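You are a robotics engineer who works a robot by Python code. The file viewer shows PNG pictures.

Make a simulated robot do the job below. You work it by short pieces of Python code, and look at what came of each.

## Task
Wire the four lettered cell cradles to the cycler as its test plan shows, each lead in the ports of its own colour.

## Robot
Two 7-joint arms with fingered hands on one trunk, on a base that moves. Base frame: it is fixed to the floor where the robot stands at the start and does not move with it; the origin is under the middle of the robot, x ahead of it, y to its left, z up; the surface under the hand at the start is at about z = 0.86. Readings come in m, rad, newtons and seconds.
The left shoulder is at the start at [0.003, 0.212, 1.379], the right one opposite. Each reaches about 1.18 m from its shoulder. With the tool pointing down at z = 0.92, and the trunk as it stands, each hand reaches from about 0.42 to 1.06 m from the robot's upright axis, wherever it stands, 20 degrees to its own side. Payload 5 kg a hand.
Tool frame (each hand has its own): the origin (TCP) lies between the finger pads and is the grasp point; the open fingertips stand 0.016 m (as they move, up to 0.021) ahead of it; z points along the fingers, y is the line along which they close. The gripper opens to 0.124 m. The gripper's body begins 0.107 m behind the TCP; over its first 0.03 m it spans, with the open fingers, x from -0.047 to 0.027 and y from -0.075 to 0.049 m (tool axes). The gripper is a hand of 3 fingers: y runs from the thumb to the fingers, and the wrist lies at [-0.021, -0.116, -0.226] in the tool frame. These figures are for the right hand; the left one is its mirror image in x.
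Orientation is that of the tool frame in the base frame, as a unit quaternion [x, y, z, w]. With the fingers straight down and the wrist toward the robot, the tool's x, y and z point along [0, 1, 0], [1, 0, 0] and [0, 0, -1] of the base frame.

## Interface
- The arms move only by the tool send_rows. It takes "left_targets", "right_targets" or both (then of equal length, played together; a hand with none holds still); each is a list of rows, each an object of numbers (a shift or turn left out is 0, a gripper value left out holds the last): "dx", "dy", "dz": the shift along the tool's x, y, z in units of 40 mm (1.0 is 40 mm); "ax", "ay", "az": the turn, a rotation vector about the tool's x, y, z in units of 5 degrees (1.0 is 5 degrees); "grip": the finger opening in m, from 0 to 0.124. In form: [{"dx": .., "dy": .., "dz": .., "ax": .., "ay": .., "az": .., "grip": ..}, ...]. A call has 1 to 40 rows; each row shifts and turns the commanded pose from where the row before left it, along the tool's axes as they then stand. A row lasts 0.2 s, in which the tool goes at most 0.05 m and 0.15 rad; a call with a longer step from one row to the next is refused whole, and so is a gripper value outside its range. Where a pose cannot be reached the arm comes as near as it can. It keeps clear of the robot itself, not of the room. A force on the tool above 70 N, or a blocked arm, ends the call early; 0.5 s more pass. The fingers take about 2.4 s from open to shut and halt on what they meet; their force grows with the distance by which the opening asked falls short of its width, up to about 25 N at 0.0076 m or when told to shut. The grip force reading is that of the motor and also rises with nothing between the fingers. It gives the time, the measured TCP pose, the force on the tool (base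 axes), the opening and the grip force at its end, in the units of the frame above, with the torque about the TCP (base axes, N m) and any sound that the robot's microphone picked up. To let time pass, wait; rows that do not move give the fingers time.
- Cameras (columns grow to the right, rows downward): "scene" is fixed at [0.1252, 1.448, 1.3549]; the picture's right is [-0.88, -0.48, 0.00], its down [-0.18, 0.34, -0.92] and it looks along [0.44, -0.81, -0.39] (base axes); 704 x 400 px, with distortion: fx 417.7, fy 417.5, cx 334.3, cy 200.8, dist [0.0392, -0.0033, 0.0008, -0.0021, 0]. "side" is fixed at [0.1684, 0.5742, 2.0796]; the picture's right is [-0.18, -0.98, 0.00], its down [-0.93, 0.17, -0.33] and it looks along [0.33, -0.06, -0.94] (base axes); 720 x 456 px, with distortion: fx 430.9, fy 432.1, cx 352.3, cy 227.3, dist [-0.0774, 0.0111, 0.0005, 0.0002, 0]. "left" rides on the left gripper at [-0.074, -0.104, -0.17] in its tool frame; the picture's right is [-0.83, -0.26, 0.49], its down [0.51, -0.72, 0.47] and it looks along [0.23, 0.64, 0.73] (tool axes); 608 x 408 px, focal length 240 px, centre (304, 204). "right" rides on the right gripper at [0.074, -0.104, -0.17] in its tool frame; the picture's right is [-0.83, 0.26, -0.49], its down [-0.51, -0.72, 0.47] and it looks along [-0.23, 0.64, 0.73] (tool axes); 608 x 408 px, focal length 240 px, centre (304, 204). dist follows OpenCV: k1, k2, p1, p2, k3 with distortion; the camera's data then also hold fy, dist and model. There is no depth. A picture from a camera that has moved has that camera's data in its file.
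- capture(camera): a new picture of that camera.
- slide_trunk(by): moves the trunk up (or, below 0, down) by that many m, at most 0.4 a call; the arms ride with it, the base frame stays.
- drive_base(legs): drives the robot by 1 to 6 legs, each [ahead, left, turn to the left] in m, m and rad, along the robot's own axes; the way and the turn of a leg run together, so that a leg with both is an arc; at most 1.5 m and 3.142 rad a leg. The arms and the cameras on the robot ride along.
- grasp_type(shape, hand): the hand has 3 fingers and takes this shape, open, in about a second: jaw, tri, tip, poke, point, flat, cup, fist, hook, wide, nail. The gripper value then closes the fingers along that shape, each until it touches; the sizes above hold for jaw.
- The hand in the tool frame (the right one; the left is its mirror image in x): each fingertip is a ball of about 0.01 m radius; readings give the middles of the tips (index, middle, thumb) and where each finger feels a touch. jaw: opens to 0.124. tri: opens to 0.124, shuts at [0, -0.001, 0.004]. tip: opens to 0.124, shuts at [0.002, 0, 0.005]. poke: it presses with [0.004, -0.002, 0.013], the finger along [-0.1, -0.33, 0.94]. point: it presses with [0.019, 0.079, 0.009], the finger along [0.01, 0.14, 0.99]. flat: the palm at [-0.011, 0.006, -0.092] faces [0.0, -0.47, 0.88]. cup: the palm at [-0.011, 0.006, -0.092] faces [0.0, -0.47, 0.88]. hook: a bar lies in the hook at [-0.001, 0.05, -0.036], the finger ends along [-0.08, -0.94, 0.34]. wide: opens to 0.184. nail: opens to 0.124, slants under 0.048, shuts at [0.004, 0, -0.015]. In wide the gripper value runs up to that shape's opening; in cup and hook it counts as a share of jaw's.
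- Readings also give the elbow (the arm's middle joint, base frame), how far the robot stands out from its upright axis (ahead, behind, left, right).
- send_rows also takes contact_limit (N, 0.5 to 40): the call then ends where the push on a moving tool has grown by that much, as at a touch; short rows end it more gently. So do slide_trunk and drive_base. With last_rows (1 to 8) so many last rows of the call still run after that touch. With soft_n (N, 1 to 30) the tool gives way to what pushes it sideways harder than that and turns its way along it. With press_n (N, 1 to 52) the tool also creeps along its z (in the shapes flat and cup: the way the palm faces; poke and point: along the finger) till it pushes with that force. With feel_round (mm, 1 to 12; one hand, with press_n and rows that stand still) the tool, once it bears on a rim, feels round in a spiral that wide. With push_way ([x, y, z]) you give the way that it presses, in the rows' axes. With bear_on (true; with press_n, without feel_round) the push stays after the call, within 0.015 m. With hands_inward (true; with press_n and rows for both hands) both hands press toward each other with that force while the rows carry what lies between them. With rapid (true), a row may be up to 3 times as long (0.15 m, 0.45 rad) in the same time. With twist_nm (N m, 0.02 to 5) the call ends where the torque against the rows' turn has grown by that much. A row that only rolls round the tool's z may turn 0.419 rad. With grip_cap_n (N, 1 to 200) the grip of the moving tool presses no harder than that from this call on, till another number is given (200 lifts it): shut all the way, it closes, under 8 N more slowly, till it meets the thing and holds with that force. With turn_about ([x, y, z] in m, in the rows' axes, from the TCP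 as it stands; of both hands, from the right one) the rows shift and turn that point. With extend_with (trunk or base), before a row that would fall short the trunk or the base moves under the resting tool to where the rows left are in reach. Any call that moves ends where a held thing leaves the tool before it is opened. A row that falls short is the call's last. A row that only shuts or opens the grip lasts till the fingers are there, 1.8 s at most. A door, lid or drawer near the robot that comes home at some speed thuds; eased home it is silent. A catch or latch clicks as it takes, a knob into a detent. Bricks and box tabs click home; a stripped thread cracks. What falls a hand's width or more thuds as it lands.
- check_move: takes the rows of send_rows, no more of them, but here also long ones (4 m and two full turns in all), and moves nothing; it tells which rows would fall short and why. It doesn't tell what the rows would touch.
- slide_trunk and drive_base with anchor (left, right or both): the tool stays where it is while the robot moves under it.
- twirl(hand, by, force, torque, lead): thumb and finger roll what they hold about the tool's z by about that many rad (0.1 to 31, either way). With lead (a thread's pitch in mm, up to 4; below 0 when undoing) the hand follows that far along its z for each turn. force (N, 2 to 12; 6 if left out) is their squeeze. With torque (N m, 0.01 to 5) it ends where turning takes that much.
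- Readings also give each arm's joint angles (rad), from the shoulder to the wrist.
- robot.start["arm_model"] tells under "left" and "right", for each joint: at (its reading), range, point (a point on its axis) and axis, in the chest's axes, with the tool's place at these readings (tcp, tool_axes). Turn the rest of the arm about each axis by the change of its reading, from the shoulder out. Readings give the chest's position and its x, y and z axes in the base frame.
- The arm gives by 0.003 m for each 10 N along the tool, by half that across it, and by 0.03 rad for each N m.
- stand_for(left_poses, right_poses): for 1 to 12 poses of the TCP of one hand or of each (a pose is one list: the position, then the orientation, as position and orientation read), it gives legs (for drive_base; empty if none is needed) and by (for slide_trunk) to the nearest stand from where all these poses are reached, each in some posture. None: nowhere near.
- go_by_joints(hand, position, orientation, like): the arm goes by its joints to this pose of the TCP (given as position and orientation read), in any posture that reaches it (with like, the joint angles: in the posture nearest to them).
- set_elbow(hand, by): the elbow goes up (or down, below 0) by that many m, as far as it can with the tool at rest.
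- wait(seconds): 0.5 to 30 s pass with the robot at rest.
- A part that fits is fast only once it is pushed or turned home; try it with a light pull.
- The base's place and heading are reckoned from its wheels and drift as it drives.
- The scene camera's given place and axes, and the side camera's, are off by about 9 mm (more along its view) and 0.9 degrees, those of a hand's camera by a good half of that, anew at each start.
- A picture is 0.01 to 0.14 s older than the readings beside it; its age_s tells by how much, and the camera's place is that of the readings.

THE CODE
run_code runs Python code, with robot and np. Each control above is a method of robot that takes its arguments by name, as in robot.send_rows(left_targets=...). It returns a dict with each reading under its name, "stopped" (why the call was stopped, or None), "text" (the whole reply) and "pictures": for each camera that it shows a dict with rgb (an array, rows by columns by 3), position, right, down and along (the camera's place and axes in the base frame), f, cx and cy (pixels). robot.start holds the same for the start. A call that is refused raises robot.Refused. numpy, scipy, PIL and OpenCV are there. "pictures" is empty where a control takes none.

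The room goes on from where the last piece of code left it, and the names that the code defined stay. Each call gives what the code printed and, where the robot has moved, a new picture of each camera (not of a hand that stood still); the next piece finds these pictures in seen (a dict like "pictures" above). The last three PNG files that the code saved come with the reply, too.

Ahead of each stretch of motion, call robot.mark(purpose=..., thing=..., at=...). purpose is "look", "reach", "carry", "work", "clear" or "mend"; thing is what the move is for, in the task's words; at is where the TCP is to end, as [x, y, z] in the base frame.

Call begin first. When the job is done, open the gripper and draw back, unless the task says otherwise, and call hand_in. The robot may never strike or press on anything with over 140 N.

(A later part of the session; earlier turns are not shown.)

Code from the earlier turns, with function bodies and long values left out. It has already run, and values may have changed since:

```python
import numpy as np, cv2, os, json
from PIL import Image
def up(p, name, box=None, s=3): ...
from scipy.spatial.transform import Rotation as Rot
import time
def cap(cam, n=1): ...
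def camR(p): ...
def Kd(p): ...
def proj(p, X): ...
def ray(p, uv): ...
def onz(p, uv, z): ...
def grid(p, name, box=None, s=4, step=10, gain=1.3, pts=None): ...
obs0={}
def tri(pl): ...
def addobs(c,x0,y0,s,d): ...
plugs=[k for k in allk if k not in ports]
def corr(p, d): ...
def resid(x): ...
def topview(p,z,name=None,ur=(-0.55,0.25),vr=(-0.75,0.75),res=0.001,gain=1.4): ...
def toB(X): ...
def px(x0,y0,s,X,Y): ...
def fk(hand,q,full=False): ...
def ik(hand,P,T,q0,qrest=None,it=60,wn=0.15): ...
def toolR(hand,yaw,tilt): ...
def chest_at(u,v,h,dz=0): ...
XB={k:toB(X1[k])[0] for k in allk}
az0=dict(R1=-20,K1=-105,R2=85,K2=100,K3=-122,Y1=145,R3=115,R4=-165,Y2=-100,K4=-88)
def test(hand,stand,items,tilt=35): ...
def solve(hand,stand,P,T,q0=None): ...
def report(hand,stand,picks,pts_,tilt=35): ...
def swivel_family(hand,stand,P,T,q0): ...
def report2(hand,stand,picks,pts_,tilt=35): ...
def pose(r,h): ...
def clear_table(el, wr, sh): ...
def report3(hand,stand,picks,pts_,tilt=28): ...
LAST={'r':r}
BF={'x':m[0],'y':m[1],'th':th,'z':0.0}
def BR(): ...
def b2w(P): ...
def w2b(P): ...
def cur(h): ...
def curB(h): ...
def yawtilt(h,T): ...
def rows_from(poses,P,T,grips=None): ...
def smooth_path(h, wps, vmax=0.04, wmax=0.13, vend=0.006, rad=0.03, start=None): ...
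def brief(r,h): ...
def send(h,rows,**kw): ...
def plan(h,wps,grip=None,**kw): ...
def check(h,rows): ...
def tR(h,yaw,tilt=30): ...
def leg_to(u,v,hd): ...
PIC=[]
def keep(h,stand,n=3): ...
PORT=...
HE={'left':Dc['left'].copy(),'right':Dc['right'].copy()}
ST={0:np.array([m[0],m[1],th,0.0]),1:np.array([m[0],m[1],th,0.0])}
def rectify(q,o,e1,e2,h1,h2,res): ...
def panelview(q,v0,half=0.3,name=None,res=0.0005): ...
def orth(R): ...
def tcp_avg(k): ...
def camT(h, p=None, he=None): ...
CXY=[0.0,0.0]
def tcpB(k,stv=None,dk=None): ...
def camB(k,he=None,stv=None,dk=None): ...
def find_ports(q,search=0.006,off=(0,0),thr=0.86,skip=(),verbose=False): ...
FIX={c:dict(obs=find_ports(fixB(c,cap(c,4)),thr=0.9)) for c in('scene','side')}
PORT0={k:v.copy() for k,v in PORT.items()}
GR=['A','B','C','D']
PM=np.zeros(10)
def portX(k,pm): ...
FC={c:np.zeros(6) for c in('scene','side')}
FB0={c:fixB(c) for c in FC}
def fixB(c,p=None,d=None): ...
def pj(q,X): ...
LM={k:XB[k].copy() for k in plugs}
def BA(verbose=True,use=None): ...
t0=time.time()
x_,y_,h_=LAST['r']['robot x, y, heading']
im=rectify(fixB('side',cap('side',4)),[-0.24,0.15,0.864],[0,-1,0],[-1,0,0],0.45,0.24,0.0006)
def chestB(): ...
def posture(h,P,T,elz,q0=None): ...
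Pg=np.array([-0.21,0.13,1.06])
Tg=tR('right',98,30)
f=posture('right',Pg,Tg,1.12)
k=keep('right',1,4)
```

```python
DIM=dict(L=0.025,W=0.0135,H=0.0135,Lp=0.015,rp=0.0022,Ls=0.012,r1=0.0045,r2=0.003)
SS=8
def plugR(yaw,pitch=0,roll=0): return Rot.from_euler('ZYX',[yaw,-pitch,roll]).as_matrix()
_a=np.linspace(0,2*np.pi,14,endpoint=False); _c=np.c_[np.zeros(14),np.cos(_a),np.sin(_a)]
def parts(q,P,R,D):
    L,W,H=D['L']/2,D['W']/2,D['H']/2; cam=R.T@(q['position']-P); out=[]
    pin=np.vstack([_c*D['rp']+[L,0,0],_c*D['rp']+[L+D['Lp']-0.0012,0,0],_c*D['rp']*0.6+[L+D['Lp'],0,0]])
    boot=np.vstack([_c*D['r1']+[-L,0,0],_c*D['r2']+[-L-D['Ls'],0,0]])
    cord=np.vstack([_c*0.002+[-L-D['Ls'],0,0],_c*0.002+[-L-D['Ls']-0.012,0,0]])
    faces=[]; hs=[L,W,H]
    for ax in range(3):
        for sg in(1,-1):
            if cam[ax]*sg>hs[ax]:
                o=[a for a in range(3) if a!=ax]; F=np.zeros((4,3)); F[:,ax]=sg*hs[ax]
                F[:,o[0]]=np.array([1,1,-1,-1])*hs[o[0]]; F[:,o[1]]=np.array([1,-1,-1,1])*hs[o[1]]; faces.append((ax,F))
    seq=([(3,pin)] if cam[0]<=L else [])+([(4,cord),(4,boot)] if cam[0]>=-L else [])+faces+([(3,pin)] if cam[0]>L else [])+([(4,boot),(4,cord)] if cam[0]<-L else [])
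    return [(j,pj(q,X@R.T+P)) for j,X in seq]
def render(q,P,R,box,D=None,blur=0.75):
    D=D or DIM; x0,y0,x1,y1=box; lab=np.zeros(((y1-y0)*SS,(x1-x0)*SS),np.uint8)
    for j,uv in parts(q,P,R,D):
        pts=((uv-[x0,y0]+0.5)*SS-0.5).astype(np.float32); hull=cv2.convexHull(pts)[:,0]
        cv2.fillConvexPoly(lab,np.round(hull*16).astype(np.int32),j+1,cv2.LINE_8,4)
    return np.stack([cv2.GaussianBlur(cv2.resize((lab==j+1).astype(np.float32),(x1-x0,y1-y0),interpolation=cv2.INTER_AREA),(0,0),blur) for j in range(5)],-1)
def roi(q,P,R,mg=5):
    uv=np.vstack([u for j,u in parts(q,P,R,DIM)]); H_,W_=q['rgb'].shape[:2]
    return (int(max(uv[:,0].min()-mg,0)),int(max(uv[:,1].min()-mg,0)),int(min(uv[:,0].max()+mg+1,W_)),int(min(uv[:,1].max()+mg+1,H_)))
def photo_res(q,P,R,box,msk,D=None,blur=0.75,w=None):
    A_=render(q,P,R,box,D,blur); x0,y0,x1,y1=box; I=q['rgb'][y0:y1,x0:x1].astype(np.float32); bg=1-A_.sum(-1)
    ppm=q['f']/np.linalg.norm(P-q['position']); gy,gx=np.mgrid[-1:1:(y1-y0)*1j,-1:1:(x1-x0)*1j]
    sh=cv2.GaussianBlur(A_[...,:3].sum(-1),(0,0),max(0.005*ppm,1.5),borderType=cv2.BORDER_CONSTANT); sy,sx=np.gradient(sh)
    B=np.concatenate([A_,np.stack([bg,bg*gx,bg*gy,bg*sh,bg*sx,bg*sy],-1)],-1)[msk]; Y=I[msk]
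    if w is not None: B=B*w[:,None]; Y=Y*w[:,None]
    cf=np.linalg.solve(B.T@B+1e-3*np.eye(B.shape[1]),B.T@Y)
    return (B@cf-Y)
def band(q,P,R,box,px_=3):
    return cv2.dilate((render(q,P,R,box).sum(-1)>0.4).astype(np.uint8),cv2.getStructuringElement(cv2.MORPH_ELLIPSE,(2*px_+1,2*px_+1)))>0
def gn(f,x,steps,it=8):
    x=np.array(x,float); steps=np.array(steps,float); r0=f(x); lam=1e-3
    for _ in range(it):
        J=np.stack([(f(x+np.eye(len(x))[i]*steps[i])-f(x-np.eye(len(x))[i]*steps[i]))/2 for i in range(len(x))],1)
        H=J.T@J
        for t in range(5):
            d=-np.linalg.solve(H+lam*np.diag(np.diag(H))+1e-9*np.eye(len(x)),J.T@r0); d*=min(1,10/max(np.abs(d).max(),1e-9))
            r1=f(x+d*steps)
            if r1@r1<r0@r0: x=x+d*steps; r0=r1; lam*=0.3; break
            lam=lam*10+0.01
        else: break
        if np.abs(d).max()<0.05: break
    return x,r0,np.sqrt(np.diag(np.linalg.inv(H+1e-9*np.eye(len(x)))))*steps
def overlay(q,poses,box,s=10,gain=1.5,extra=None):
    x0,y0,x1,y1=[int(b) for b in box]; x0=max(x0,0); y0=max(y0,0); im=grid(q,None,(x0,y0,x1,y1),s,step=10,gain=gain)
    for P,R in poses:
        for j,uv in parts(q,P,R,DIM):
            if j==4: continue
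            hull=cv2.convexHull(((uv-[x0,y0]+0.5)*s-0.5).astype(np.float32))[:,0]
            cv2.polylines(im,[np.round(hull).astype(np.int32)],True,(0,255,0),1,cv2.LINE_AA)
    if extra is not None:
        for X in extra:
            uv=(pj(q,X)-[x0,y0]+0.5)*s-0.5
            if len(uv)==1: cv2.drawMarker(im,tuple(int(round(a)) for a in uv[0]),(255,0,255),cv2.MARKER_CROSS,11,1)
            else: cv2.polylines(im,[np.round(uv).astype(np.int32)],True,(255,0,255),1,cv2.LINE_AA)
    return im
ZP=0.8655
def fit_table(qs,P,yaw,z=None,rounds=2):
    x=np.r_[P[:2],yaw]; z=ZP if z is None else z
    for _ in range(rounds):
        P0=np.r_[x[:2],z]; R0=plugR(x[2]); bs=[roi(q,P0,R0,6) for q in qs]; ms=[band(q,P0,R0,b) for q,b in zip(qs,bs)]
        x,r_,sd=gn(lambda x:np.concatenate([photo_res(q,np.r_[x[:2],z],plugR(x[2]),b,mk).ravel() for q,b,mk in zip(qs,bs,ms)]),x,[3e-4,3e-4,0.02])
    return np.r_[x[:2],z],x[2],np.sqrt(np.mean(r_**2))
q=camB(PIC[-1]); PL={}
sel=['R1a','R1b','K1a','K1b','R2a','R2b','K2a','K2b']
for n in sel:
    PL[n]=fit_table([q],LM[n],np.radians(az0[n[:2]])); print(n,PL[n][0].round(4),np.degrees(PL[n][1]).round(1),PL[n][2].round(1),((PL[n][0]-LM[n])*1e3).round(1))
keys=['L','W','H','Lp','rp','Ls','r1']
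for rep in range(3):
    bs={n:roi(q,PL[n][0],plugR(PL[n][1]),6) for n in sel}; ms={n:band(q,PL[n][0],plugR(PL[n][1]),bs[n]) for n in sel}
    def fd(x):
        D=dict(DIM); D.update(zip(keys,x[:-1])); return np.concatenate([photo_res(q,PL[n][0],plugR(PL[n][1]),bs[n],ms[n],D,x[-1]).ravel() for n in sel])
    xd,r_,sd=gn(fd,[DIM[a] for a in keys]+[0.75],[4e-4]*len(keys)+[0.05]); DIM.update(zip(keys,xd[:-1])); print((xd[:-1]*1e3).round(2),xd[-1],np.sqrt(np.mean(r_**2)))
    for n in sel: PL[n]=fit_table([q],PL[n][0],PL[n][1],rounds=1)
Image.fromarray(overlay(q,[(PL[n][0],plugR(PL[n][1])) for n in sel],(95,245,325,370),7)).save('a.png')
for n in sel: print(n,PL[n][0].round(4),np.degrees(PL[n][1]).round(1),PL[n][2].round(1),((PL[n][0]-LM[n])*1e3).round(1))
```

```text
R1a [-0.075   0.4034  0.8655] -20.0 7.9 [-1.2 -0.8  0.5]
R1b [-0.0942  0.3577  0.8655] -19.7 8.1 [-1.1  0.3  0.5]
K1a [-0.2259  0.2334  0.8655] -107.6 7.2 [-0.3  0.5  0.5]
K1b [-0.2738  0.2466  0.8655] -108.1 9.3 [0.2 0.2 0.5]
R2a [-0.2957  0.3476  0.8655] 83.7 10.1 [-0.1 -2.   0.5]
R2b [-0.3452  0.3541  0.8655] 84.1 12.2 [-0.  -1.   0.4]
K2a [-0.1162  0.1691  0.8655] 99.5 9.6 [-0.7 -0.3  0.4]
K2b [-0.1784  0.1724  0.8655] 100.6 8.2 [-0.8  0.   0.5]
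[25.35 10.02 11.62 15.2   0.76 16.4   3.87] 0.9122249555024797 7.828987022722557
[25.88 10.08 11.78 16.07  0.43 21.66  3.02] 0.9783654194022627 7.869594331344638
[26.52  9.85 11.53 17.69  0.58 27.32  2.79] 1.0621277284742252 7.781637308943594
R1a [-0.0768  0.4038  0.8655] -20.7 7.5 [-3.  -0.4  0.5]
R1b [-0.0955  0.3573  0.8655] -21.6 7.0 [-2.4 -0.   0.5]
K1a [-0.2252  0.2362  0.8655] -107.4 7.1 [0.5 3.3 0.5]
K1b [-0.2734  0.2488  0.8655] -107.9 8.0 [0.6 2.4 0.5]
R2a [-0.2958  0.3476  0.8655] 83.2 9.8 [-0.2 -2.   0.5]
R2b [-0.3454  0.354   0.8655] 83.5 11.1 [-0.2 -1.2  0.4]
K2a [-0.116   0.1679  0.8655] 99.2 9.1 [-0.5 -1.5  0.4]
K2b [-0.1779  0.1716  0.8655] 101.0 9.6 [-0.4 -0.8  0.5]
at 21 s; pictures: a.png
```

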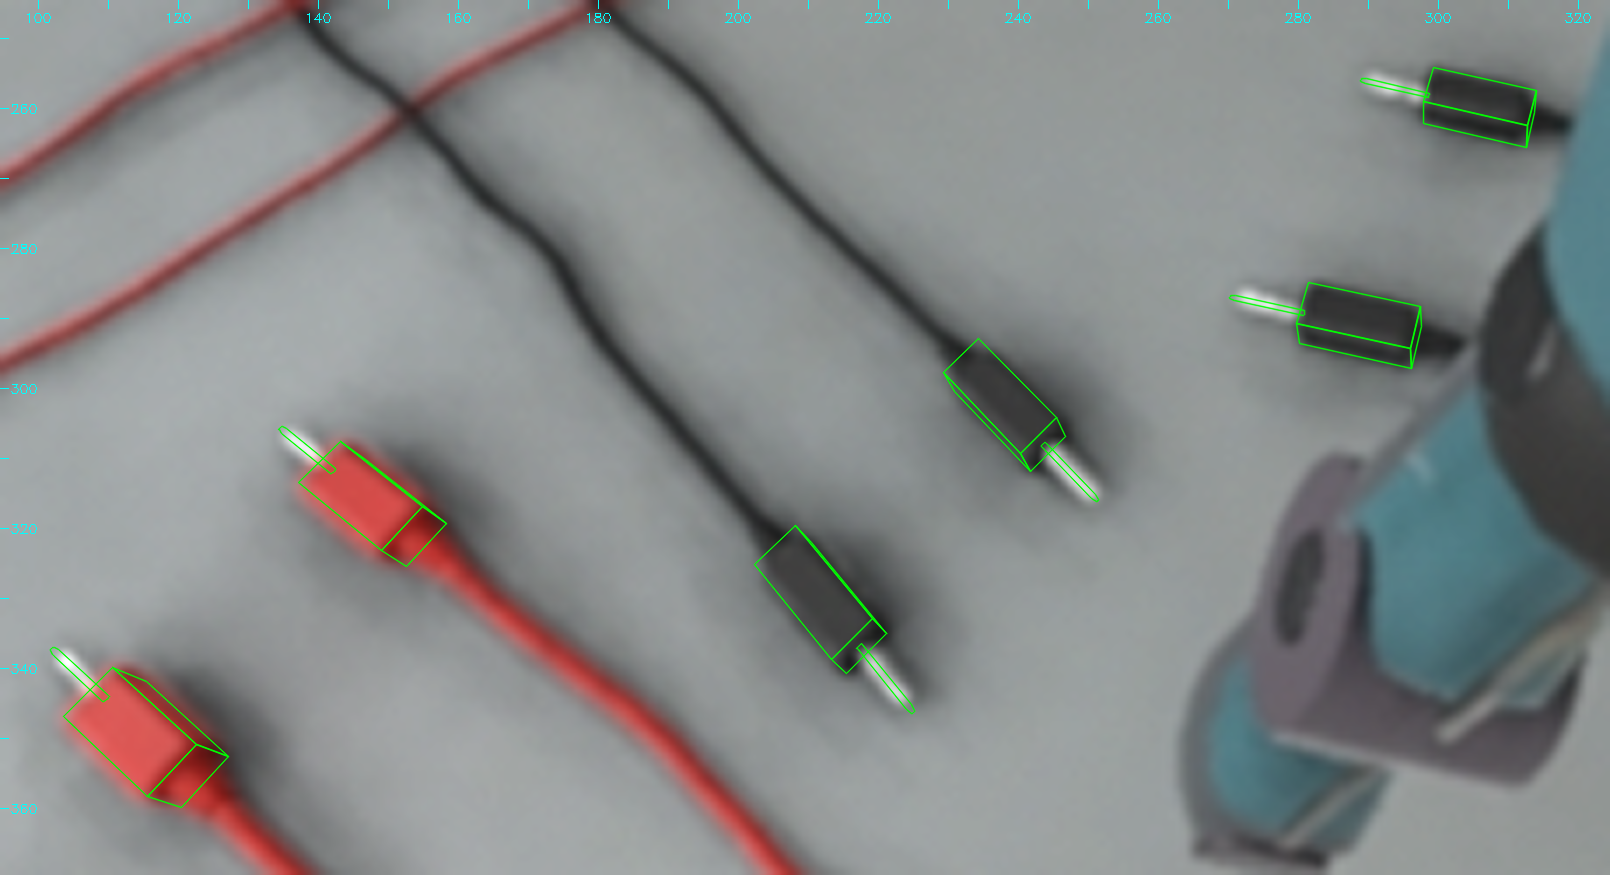

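```python
DIM.update(L=0.025,W=0.0115,H=0.0115,Lp=0.016,rp=0.002,Ls=0.012,r1=0.004,r2=0.003)
for n in sel: PL[n]=fit_table([q],LM[n],np.radians(az0[n[:2]]))
PC={'right':np.array([0.0003,-0.001,0.0048]),'left':np.array([-0.0003,-0.001,0.0048])}
ZT=0.859; TILT=30; BACK=0.002
def grasp_pose(h,P,yaw,zc=None,tilt=None):
    T=toolR(h,yaw,np.radians(TILT if tilt is None else tilt))
    c=np.array([P[0]-BACK*np.cos(yaw),P[1]-BACK*np.sin(yaw),ZT+0.0102 if zc is None else zc])
    return c-T@PC[h],T
def mark(purpose,thing,Pb): robot.mark(purpose=purpose,thing=thing,at=[round(float(a),4) for a in b2w(Pb)])
Pg,Tg=grasp_pose('right',*PL['K2a'][:2]); Ppre=Pg-0.04*Tg[:,2]
rows=plan('right',[(Ppre,Tg)],grip=0.03); check('right',rows)
mark('reach','black lead',Pg)
r=send('right',rows); print(r['right_fingertips'],Ppre)
```

```text
8 rows: every row is in reach
right fingertips at the last pose, as now bent (base frame): [[0.677, 0.809, 0.904], [0.635, 0.738, 0.95], [0.556, 0.742, 0.905]]
t 23.5 right stopped None | B [-0.115   0.1445  0.9075] yaw 99.2 tilt 29.8 roll 0.2 | F [ 0.2  0.2 -0.1] w 0.0314 gf 0.1 | q [0.524, 0.696, -0.316, 1.531, 1.171, -1.031, 0.187] el [-0.64 -0.09  1.05]
    right joints allow a turn about the tool's z of: [2.967, -2.793]
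[[0.0018, 0.0233, 0.0049], [-0.0132, -0.0048, -0.0577], [-0.0004, -0.0282, 0.0031]] [-0.11109753  0.14493499  0.90784794]
at 24 s; pictures: scene, right, side
```

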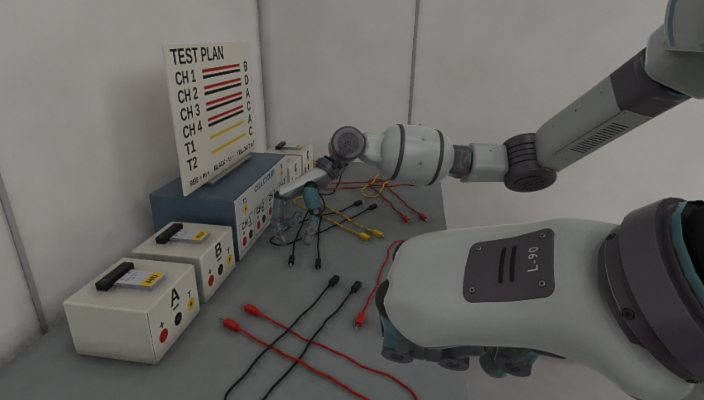

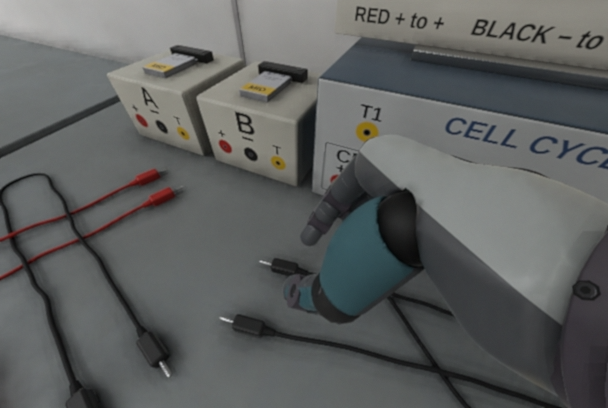

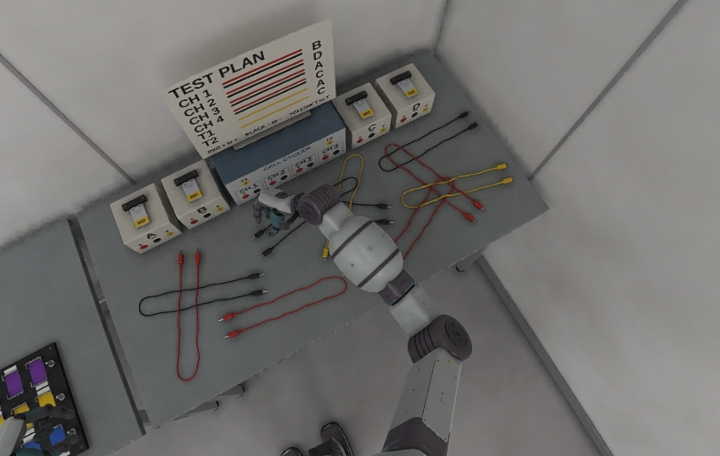

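```python
k=keep('right',1,4); print('reading',k['P'].round(4),'avg',tcp_avg(k)[0].round(4), 'seen',seen['right']['position'],'cap',k['p']['position'])
print(LAST['r']['text'])
k['obs']=find_ports(camB(k),thr=0.93,verbose=True)
q=camB(k)
for n in ['K2a','K2b','K1a','R1a','R1b']:
    f=fit_table([q],*PL[n][:2]); print(n,f[0].round(4),np.degrees(f[1]).round(1),f[2].round(1),((f[0]-PL[n][0])*1e3).round(1))
def balls(k,P=None,T=None):
    if P is None: P,T=tcpB(k)
    q=camB(k); out=[]
    for t in k['tips'][[0,2]]:
        c=P+T@t; d=c-q['position']; d/=np.linalg.norm(d); e1=np.cross(d,[0,0,1]); e1/=np.linalg.norm(e1); e2=np.cross(d,e1)
        a=np.linspace(0,2*np.pi,24,endpoint=False); out.append(c+0.01*(np.cos(a)[:,None]*e1+np.sin(a)[:,None]*e2))
    return out
Image.fromarray(overlay(q,[(PL[n][0],plugR(PL[n][1])) for n in ['K2a','K2b']],(205,200,345,345),9,extra=balls(k))).save('a.png')
```

```text
reading [0.6169 0.7741 0.9075] avg [0.6176 0.7737 0.907 ] seen [0.537  0.7072 1.0912] cap [0.537  0.7072 1.0912]
t: 23.5
left_position: [0.1619, 1.2026, 1.12]
left_orientation: [0.612, 0.747, -0.164, 0.201]
left_force: [-0.3, 0.7, -0.3]
left_moment: [0.01, -0.02, 0.01]
left_grip_width: 0.0281
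left_grasp_force: 0.0
left_shape: tip
left_fingertips: [[-0.0014, 0.0237, 0.0056], [0.0132, -0.0042, -0.0575], [0.001, -0.0261, 0.004]]
left_joint angles: [-0.016, 0.953, 0.274, 2.382, 1.314, -1.269, 0.607]
left_elbow: [-0.3727, 1.3605, 1.1091]
right_position: [0.6169, 0.7741, 0.9075]
right_orientation: [0.498, 0.828, 0.131, -0.221]
right_force: [0.1, 0.2, -0.1]
right_moment: [-0.02, 0.01, -0.01]
right_grip_width: 0.0314
right_grasp_force: 0.1
right_shape: tip
right_fingertips: [[0.0018, 0.0233, 0.0049], [-0.0132, -0.0048, -0.0577], [-0.0004, -0.0282, 0.0031]]
right_joint angles: [0.524, 0.696, -0.316, 1.531, 1.171, -1.031, 0.187]
right_elbow: [0.1988, 0.3847, 1.0498]
right joints allow a turn about the tool's z of: [2.967, -2.793]
trunk travel left (down, up): [-0.563, 0.001]
robot x, y, heading: [-0.1581, 0.8012, 0.365]
stands out: [0.777, 0.26, 0.704, 0.599]
chest position: [-0.17, 0.7906, 1.3805]
chest axes: [[0.9272, 0.3546, -0.1209], [-0.3572, 0.934, -0.0001], [0.113, 0.0432, 0.9927]]
    A+ cc 0.978 True [ 0.6 -0.7]
    A- cc 0.975 True [ 0.8 -0.8]
    AT cc 0.978 True [ 0.1 -0.7]
    B+ cc 0.985 True [ 0.1 -1. ]
    B- cc 0.982 True [-0. -1.]
    BT cc 0.984 True [-0.3 -1.2]
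    1+ cc 0.371 False [ 0.2 -0.9]
    3+ cc 0.187 False [-2.9 -5.6]
    T1 cc 0.894 True [-0.3 -0.6]
K2a [-0.1172  0.1688  0.8655] 100.2 10.7 [-1.2 -0.3  0. ]
K2b [-0.1793  0.1715  0.8655] 101.1 10.1 [-1.2 -0.8  0. ]
K1a [-0.2272  0.2321  0.8655] -107.8 12.6 [-1.4 -1.8  0. ]
R1a [-0.0761  0.402   0.8655] -22.5 9.6 [-0.8 -1.6  0. ]
R1b [-0.0956  0.3562  0.8655] -21.8 9.3 [-1.3 -1.4  0. ]
at 24 s; pictures: a.png
```

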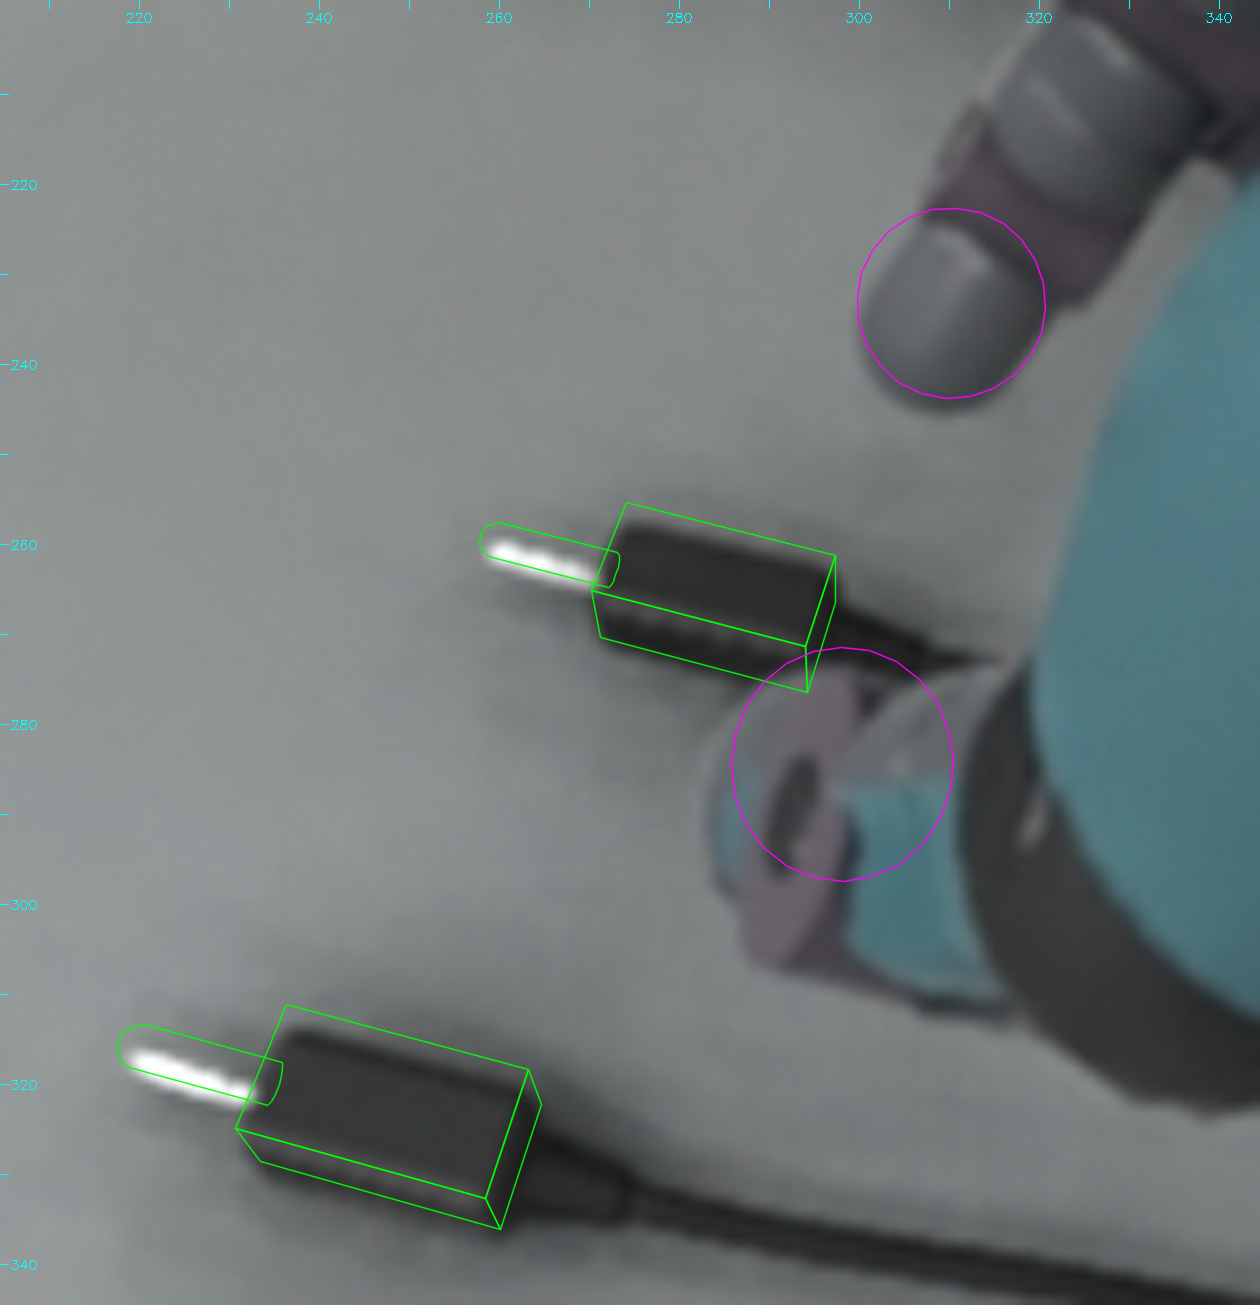

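```python
DIM.update(L=0.024,W=0.011,H=0.011,Lp=0.015,rp=0.002,Ls=0.011,r1=0.004,r2=0.0032)
for kk,ns in((PIC[-2],sel),(PIC[-1],['K2a','K2b','K1a','R1a','R1b'])):
    q=camB(kk); kk['lm']={n:pj(q,fit_table([q],*PL[n][:2])[0])[0] for n in ns}
kk['obs']['T1']=find_ports(camB(kk),thr=0.85)['T1']
BA(); ZP=np.mean([LM[n][2] for n in sel]); print(ZP,(k['dk']*1e3).round(1))
q=camB(k)
for n in ['K2a','K2b']:
    PL[n]=fit_table([q],*PL[n][:2]); print(n,PL[n][0].round(4),np.degrees(PL[n][1]).round(1),LM[n].round(4))
ZT=ZP-0.006
PC['right']=np.array([0.0007,-0.002,0.0043])
Pg,Tg=grasp_pose('right',*PL['K2a'][:2],zc=ZT+0.014)
st_=tcpB(k); print(st_[0],Pg)
rows=plan('right',[(Pg,Tg)],start=st_,vmax=0.02,vend=0.003)
r=send('right',rows)
def line(h,dB,n,grip=None,T=None):
    T=curB(h)[1] if T is None else T; d=T.T@np.array(dB,float)/n/0.04
    rows=[dict(dx=float(d[0]),dy=float(d[1]),dz=float(d[2])) for i in range(n)]
    if grip is not None: rows[0]['grip']=grip
    return rows
r=send('right',line('right',[0,0,-0.007],8),contact_limit=2.0); print(r['text'])
```

```text
rms [0.4 0.4 0.4 0.5 0.2 0.4 0.3 0.4 0.6 0.4]
left [ 0.19 -0.06  0.35] [-1.3 -3.3 -3.2] sd [0.11 0.11 0.1 ] [1.7 2.  1.4]
right [ 0.3  -0.02  0.08] [ 1.   0.7 -2.7] sd [0.08 0.09 0.11] [1.6 2.  1.4]
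PM [-1.3  0.5  0.5  0.1 -0.4 -0.7  0.   0.   0.1  0.1] sd z 1.2 plug z 0.8647 stand [0.7712 0.6734 0.326  0.    ] sd [2.3 1.6 2.3 0.2]
0.8646641151550024 [ 0.2  0.   0.3  0.4  0.4 -0. ]
K2a [-0.1157  0.1702  0.8647] 100.5 [-0.1157  0.1698  0.8648]
K2b [-0.178   0.1728  0.8647] 101.1 [-0.1779  0.1727  0.8648]
[-0.11301275  0.14459757  0.90699021] [-0.11285782  0.16583927  0.87603802]
t 24.7 right stopped None | B [-0.1119  0.1659  0.8767] yaw 100.6 tilt 30.1 roll -0.1 | F [-0.  -0.6  1.3] w 0.03 gf 0.1 | q [0.52, 0.654, -0.34, 1.489, 1.161, -0.995, 0.145] el [-0.64 -0.07  1.03]
    right_touch: [-, -, [-0.008, -0.0291, 0.0155]] / right joints allow a turn about the tool's z of: [3.142, -2.094]
t 25.8 right stopped stopped in row 3 (right hand): the force on the tool changed by as much as was asked; the commanded pose now lies on the row's line, as far along as the tool got | B [-0.1121  0.1656  0.8767] yaw 100.4 tilt 29.9 roll -0.2 | F [ 0.4 -0.6 -0.1] w 0.0305 gf 0.1 | q [0.52, 0.654, -0.34, 1.491, 1.161, -0.997, 0.147] el [-0.64 -0.07  1.03]
    right_touch: [-, -, [-0.007, -0.0283, 0.0146]] / right joints allow a turn about the tool's z of: [3.142, -2.094] / stopped in row 3 (right hand): the force on the tool changed by as much as was asked; the commanded pose now lies on the row's line, as far along as the tool got
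t: 25.8
left_position: [0.1617, 1.2025, 1.12]
left_orientation: [0.612, 0.747, -0.164, 0.201]
left_force: [0.0, -0.5, -0.6]
left_moment: [-0.02, 0.0, 0.03]
left_grip_width: 0.0281
left_grasp_force: 0.0
left_shape: tip
left_fingertips: [[-0.0014, 0.0237, 0.0056], [0.0132, -0.0042, -0.0575], [0.001, -0.0261, 0.004]]
left_joint angles: [-0.016, 0.953, 0.274, 2.382, 1.314, -1.269, 0.607]
left_elbow: [-0.3727, 1.3605, 1.1091]
right_position: [0.612, 0.7944, 0.8767]
right_orientation: [0.489, 0.833, 0.132, -0.222]
right_force: [0.6, -0.4, -0.1]
right_moment: [-0.02, 0.06, 0.02]
right_grip_width: 0.0305
right_grasp_force: 0.1
right_shape: tip
right_fingertips: [[0.0003, 0.0252, 0.0056], [-0.0132, -0.0048, -0.0577], [0.0006, -0.0257, 0.0035]]
right_touch: [-, -, [-0.007, -0.0283, 0.0146]]
right_joint angles: [0.52, 0.654, -0.34, 1.491, 1.161, -0.997, 0.147]
right_elbow: [0.1912, 0.4002, 1.0329]
right joints allow a turn about the tool's z of: [3.142, -2.094]
trunk travel left (down, up): [-0.563, 0.001]
robot x, y, heading: [-0.1581, 0.8012, 0.365]
stands out: [0.78, 0.26, 0.704, 0.583]
chest position: [-0.1702, 0.7906, 1.3805]
chest axes: [[0.9272, 0.3546, -0.121], [-0.3572, 0.934, -0.0001], [0.113, 0.0433, 0.9927]]
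stopped in row 3 (right hand): the force on the tool changed by as much as was asked; the commanded pose now lies on the row's line, as far along as the tool got
at 26 s; pictures: scene, right, side
```

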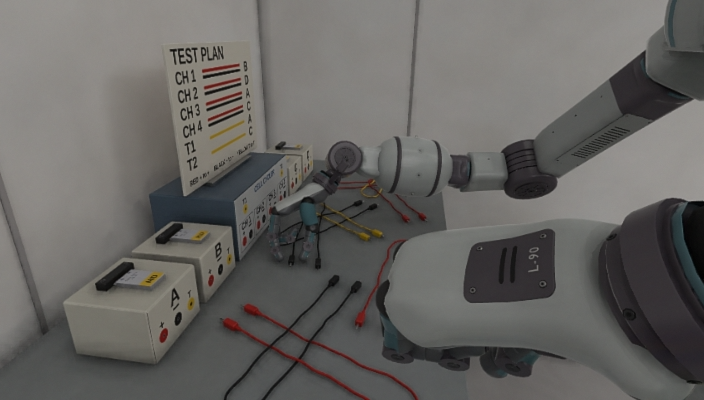

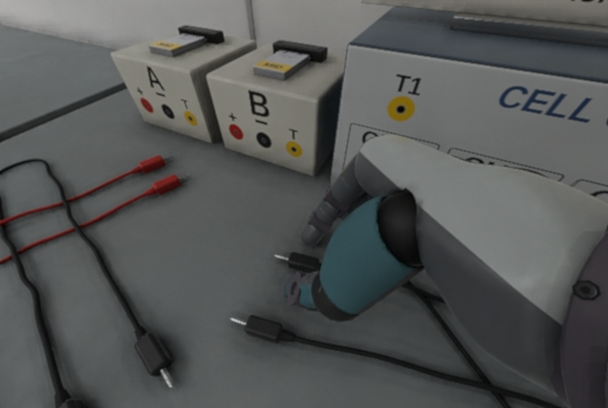

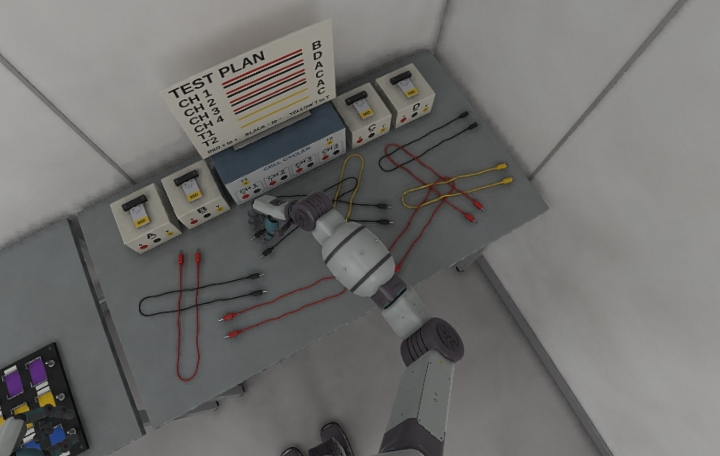

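```python
k=keep('right',1,4); k['obs']=find_ports(camB(k),thr=0.93); q=camB(k)
k['lm']={n:pj(q,fit_table([q],*PL[n][:2])[0])[0] for n in ['K2b','K1a','R1a','R1b']}
ia=overlay(q,[(PL['K2a'][0],plugR(PL['K2a'][1]))],(255,205,345,325),8,extra=balls(k))
mark('reach','black lead',curB('right')[0])
r=send('right',[dict(grip=0.0)]); print(r['right_fingertips'],r.get('right_touch'))
k2=keep('right',1,4); q2=camB(k2)
ib=overlay(q2,[(PL['K2a'][0],plugR(PL['K2a'][1]))],(255,205,345,325),8,extra=balls(k2))
Image.fromarray(np.hstack([ia,ib])).save('a.png')
grid(cap('scene',4),'b.png',(260,220,330,280),14,gain=1.6)
```

```text
t 27.5 right stopped None | B [-0.1119  0.1656  0.8768] yaw 100.4 tilt 29.9 roll -0.2 | F [0.3 0.9 1.5] w 0.0088 gf 11.5 | q [0.52, 0.654, -0.34, 1.491, 1.161, -0.995, 0.145] el [-0.64 -0.07  1.03]
    right_touch: [[0.0024, 0.0062, 0.0058], -, [-0.0003, -0.008, 0.0061]] / right joints allow a turn about the tool's z of: [3.142, -2.094]
[[0.003, 0.0133, 0.0049], [-0.014, -0.005, -0.0643], [0.0002, -0.0143, 0.0025]] [[0.0024, 0.0062, 0.0058], None, [-0.0003, -0.008, 0.0061]]
at 28 s; pictures: scene, right, side, a.png, b.png
```

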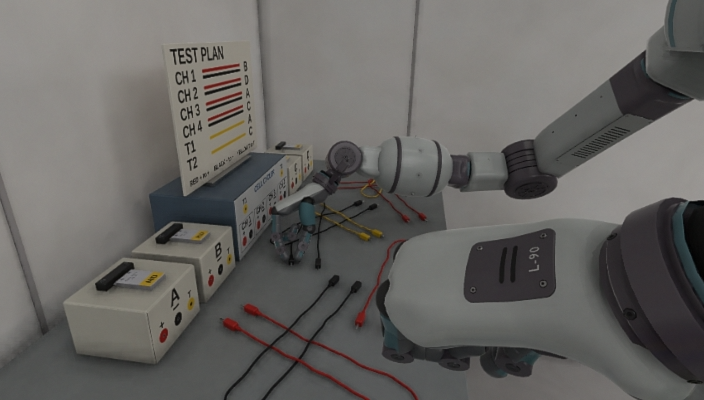

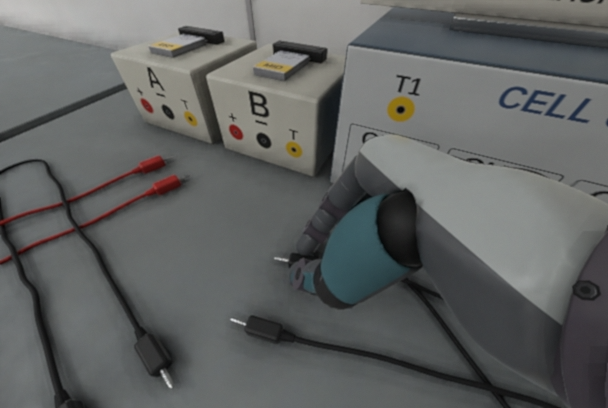

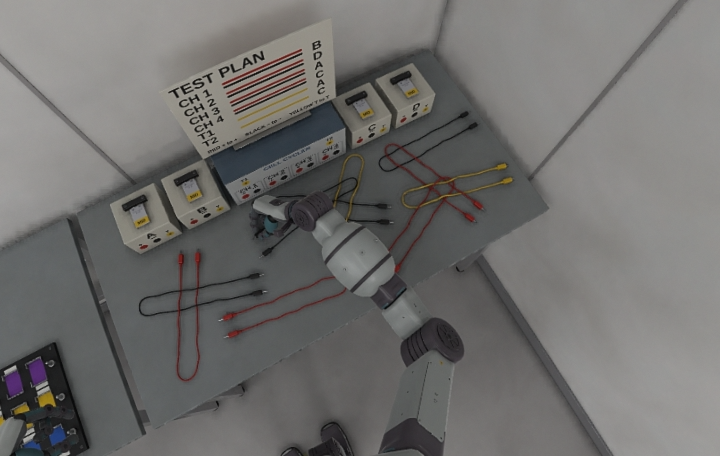

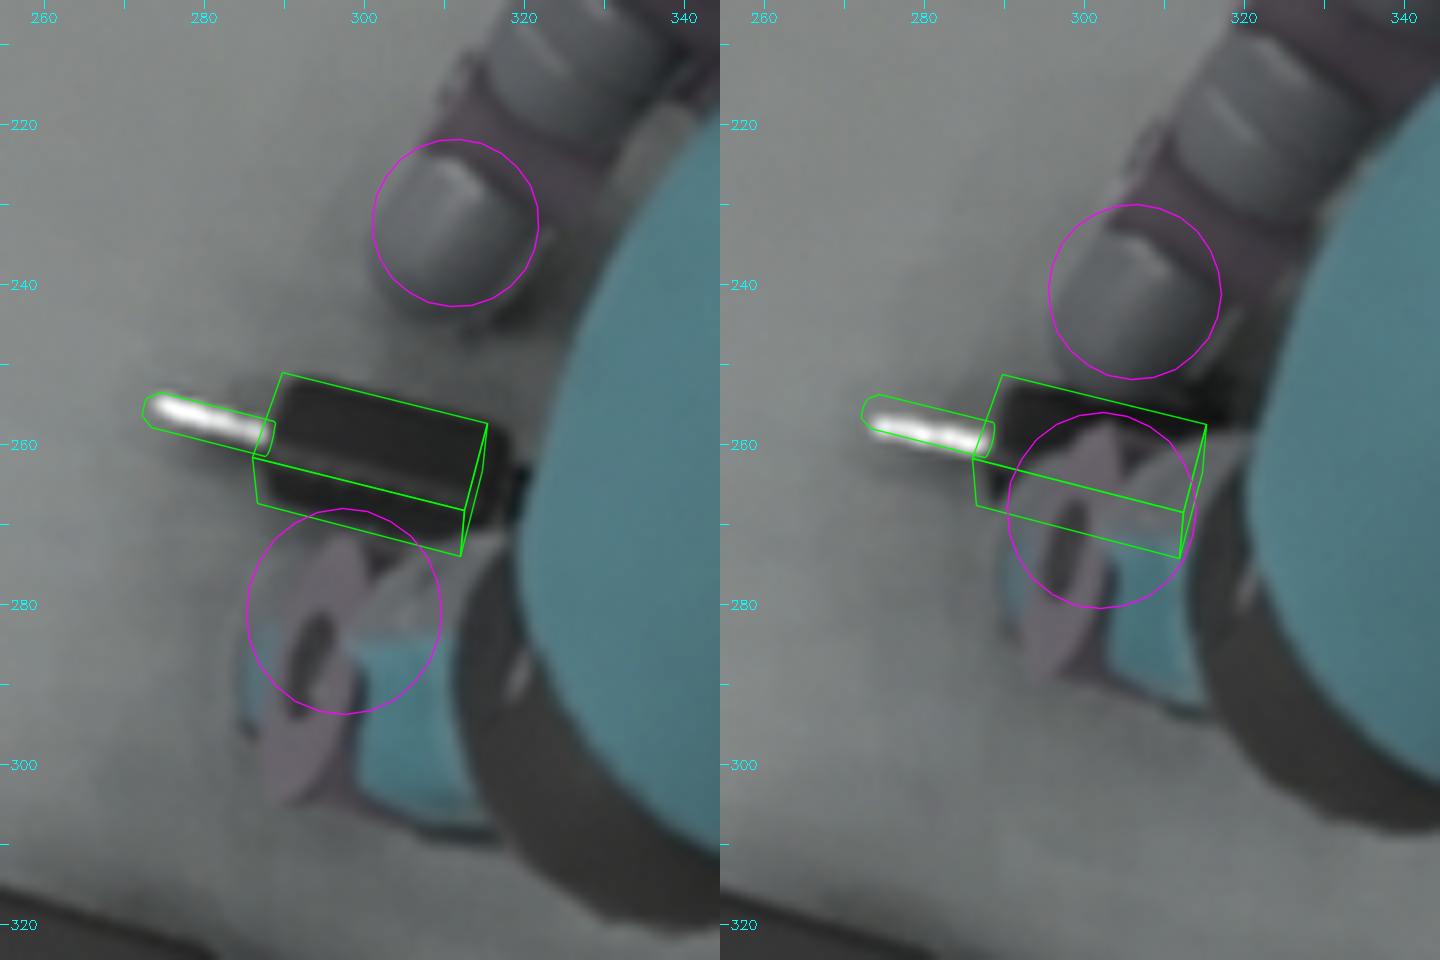

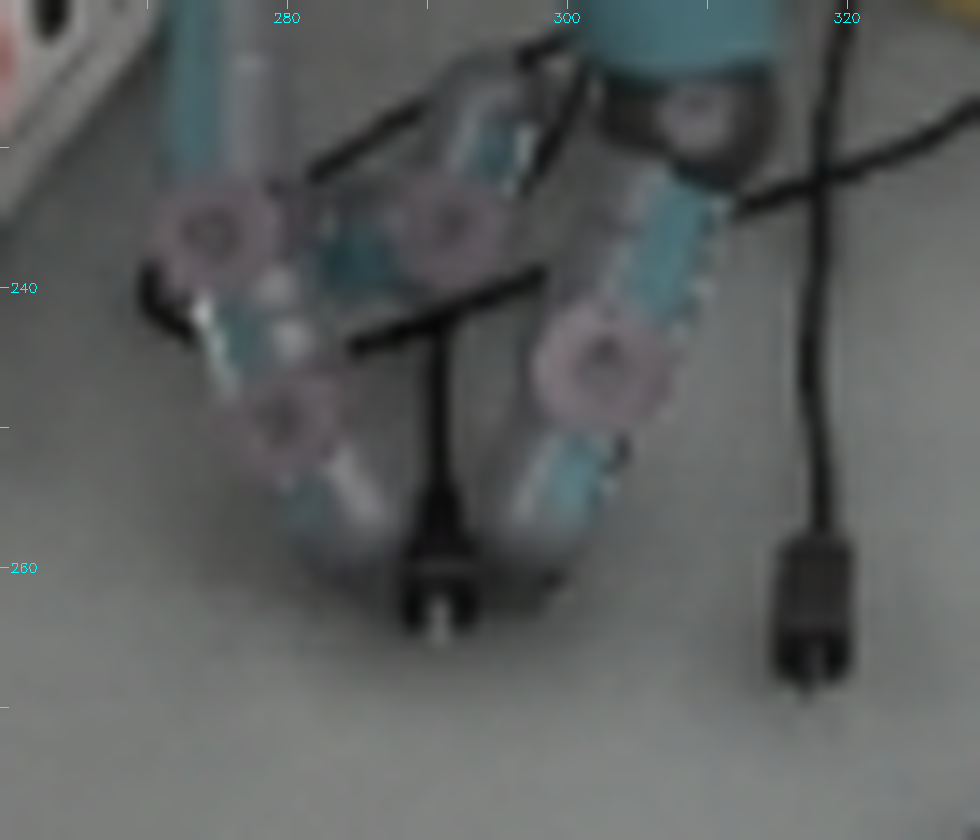

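```python
mark('carry','black lead',PORT['1-']+[-0.02,0,0.011])
r=send('right',line('right',[0,0,0.034],5)); print(r['right_fingertips'],r.get('right_touch'))
k3=keep('right',1,4); k3['obs']=find_ports(camB(k3),thr=0.93)
Image.fromarray(np.hstack([grid(k2['p'],None,(255,215,335,305),9,gain=1.5),grid(k3['p'],None,(255,215,335,305),9,gain=1.5)])).save('a.png')
grid(cap('scene',4),'b.png',(260,205,330,275),14,gain=1.6)
```

```text
t 29.0 right stopped None | B [-0.1117  0.1663  0.9095] yaw 100.4 tilt 29.9 roll -0.2 | F [-0.7  0.5 -0.4] w 0.009 gf 11.7 | q [0.536, 0.677, -0.332, 1.541, 1.157, -1.033, 0.195] el [-0.63 -0.09  1.04]
    right_touch: [[0.0023, 0.0057, 0.0059], -, [0.0001, -0.0075, 0.0047]] / right joints allow a turn about the tool's z of: [2.967, -2.793]
[[0.003, 0.0133, 0.0049], [-0.0131, -0.0031, -0.0709], [0.0002, -0.0143, 0.0025]] [[0.0023, 0.0057, 0.0059], None, [0.0001, -0.0075, 0.0047]]
at 29 s; pictures: scene, right, side, a.png, b.png
```

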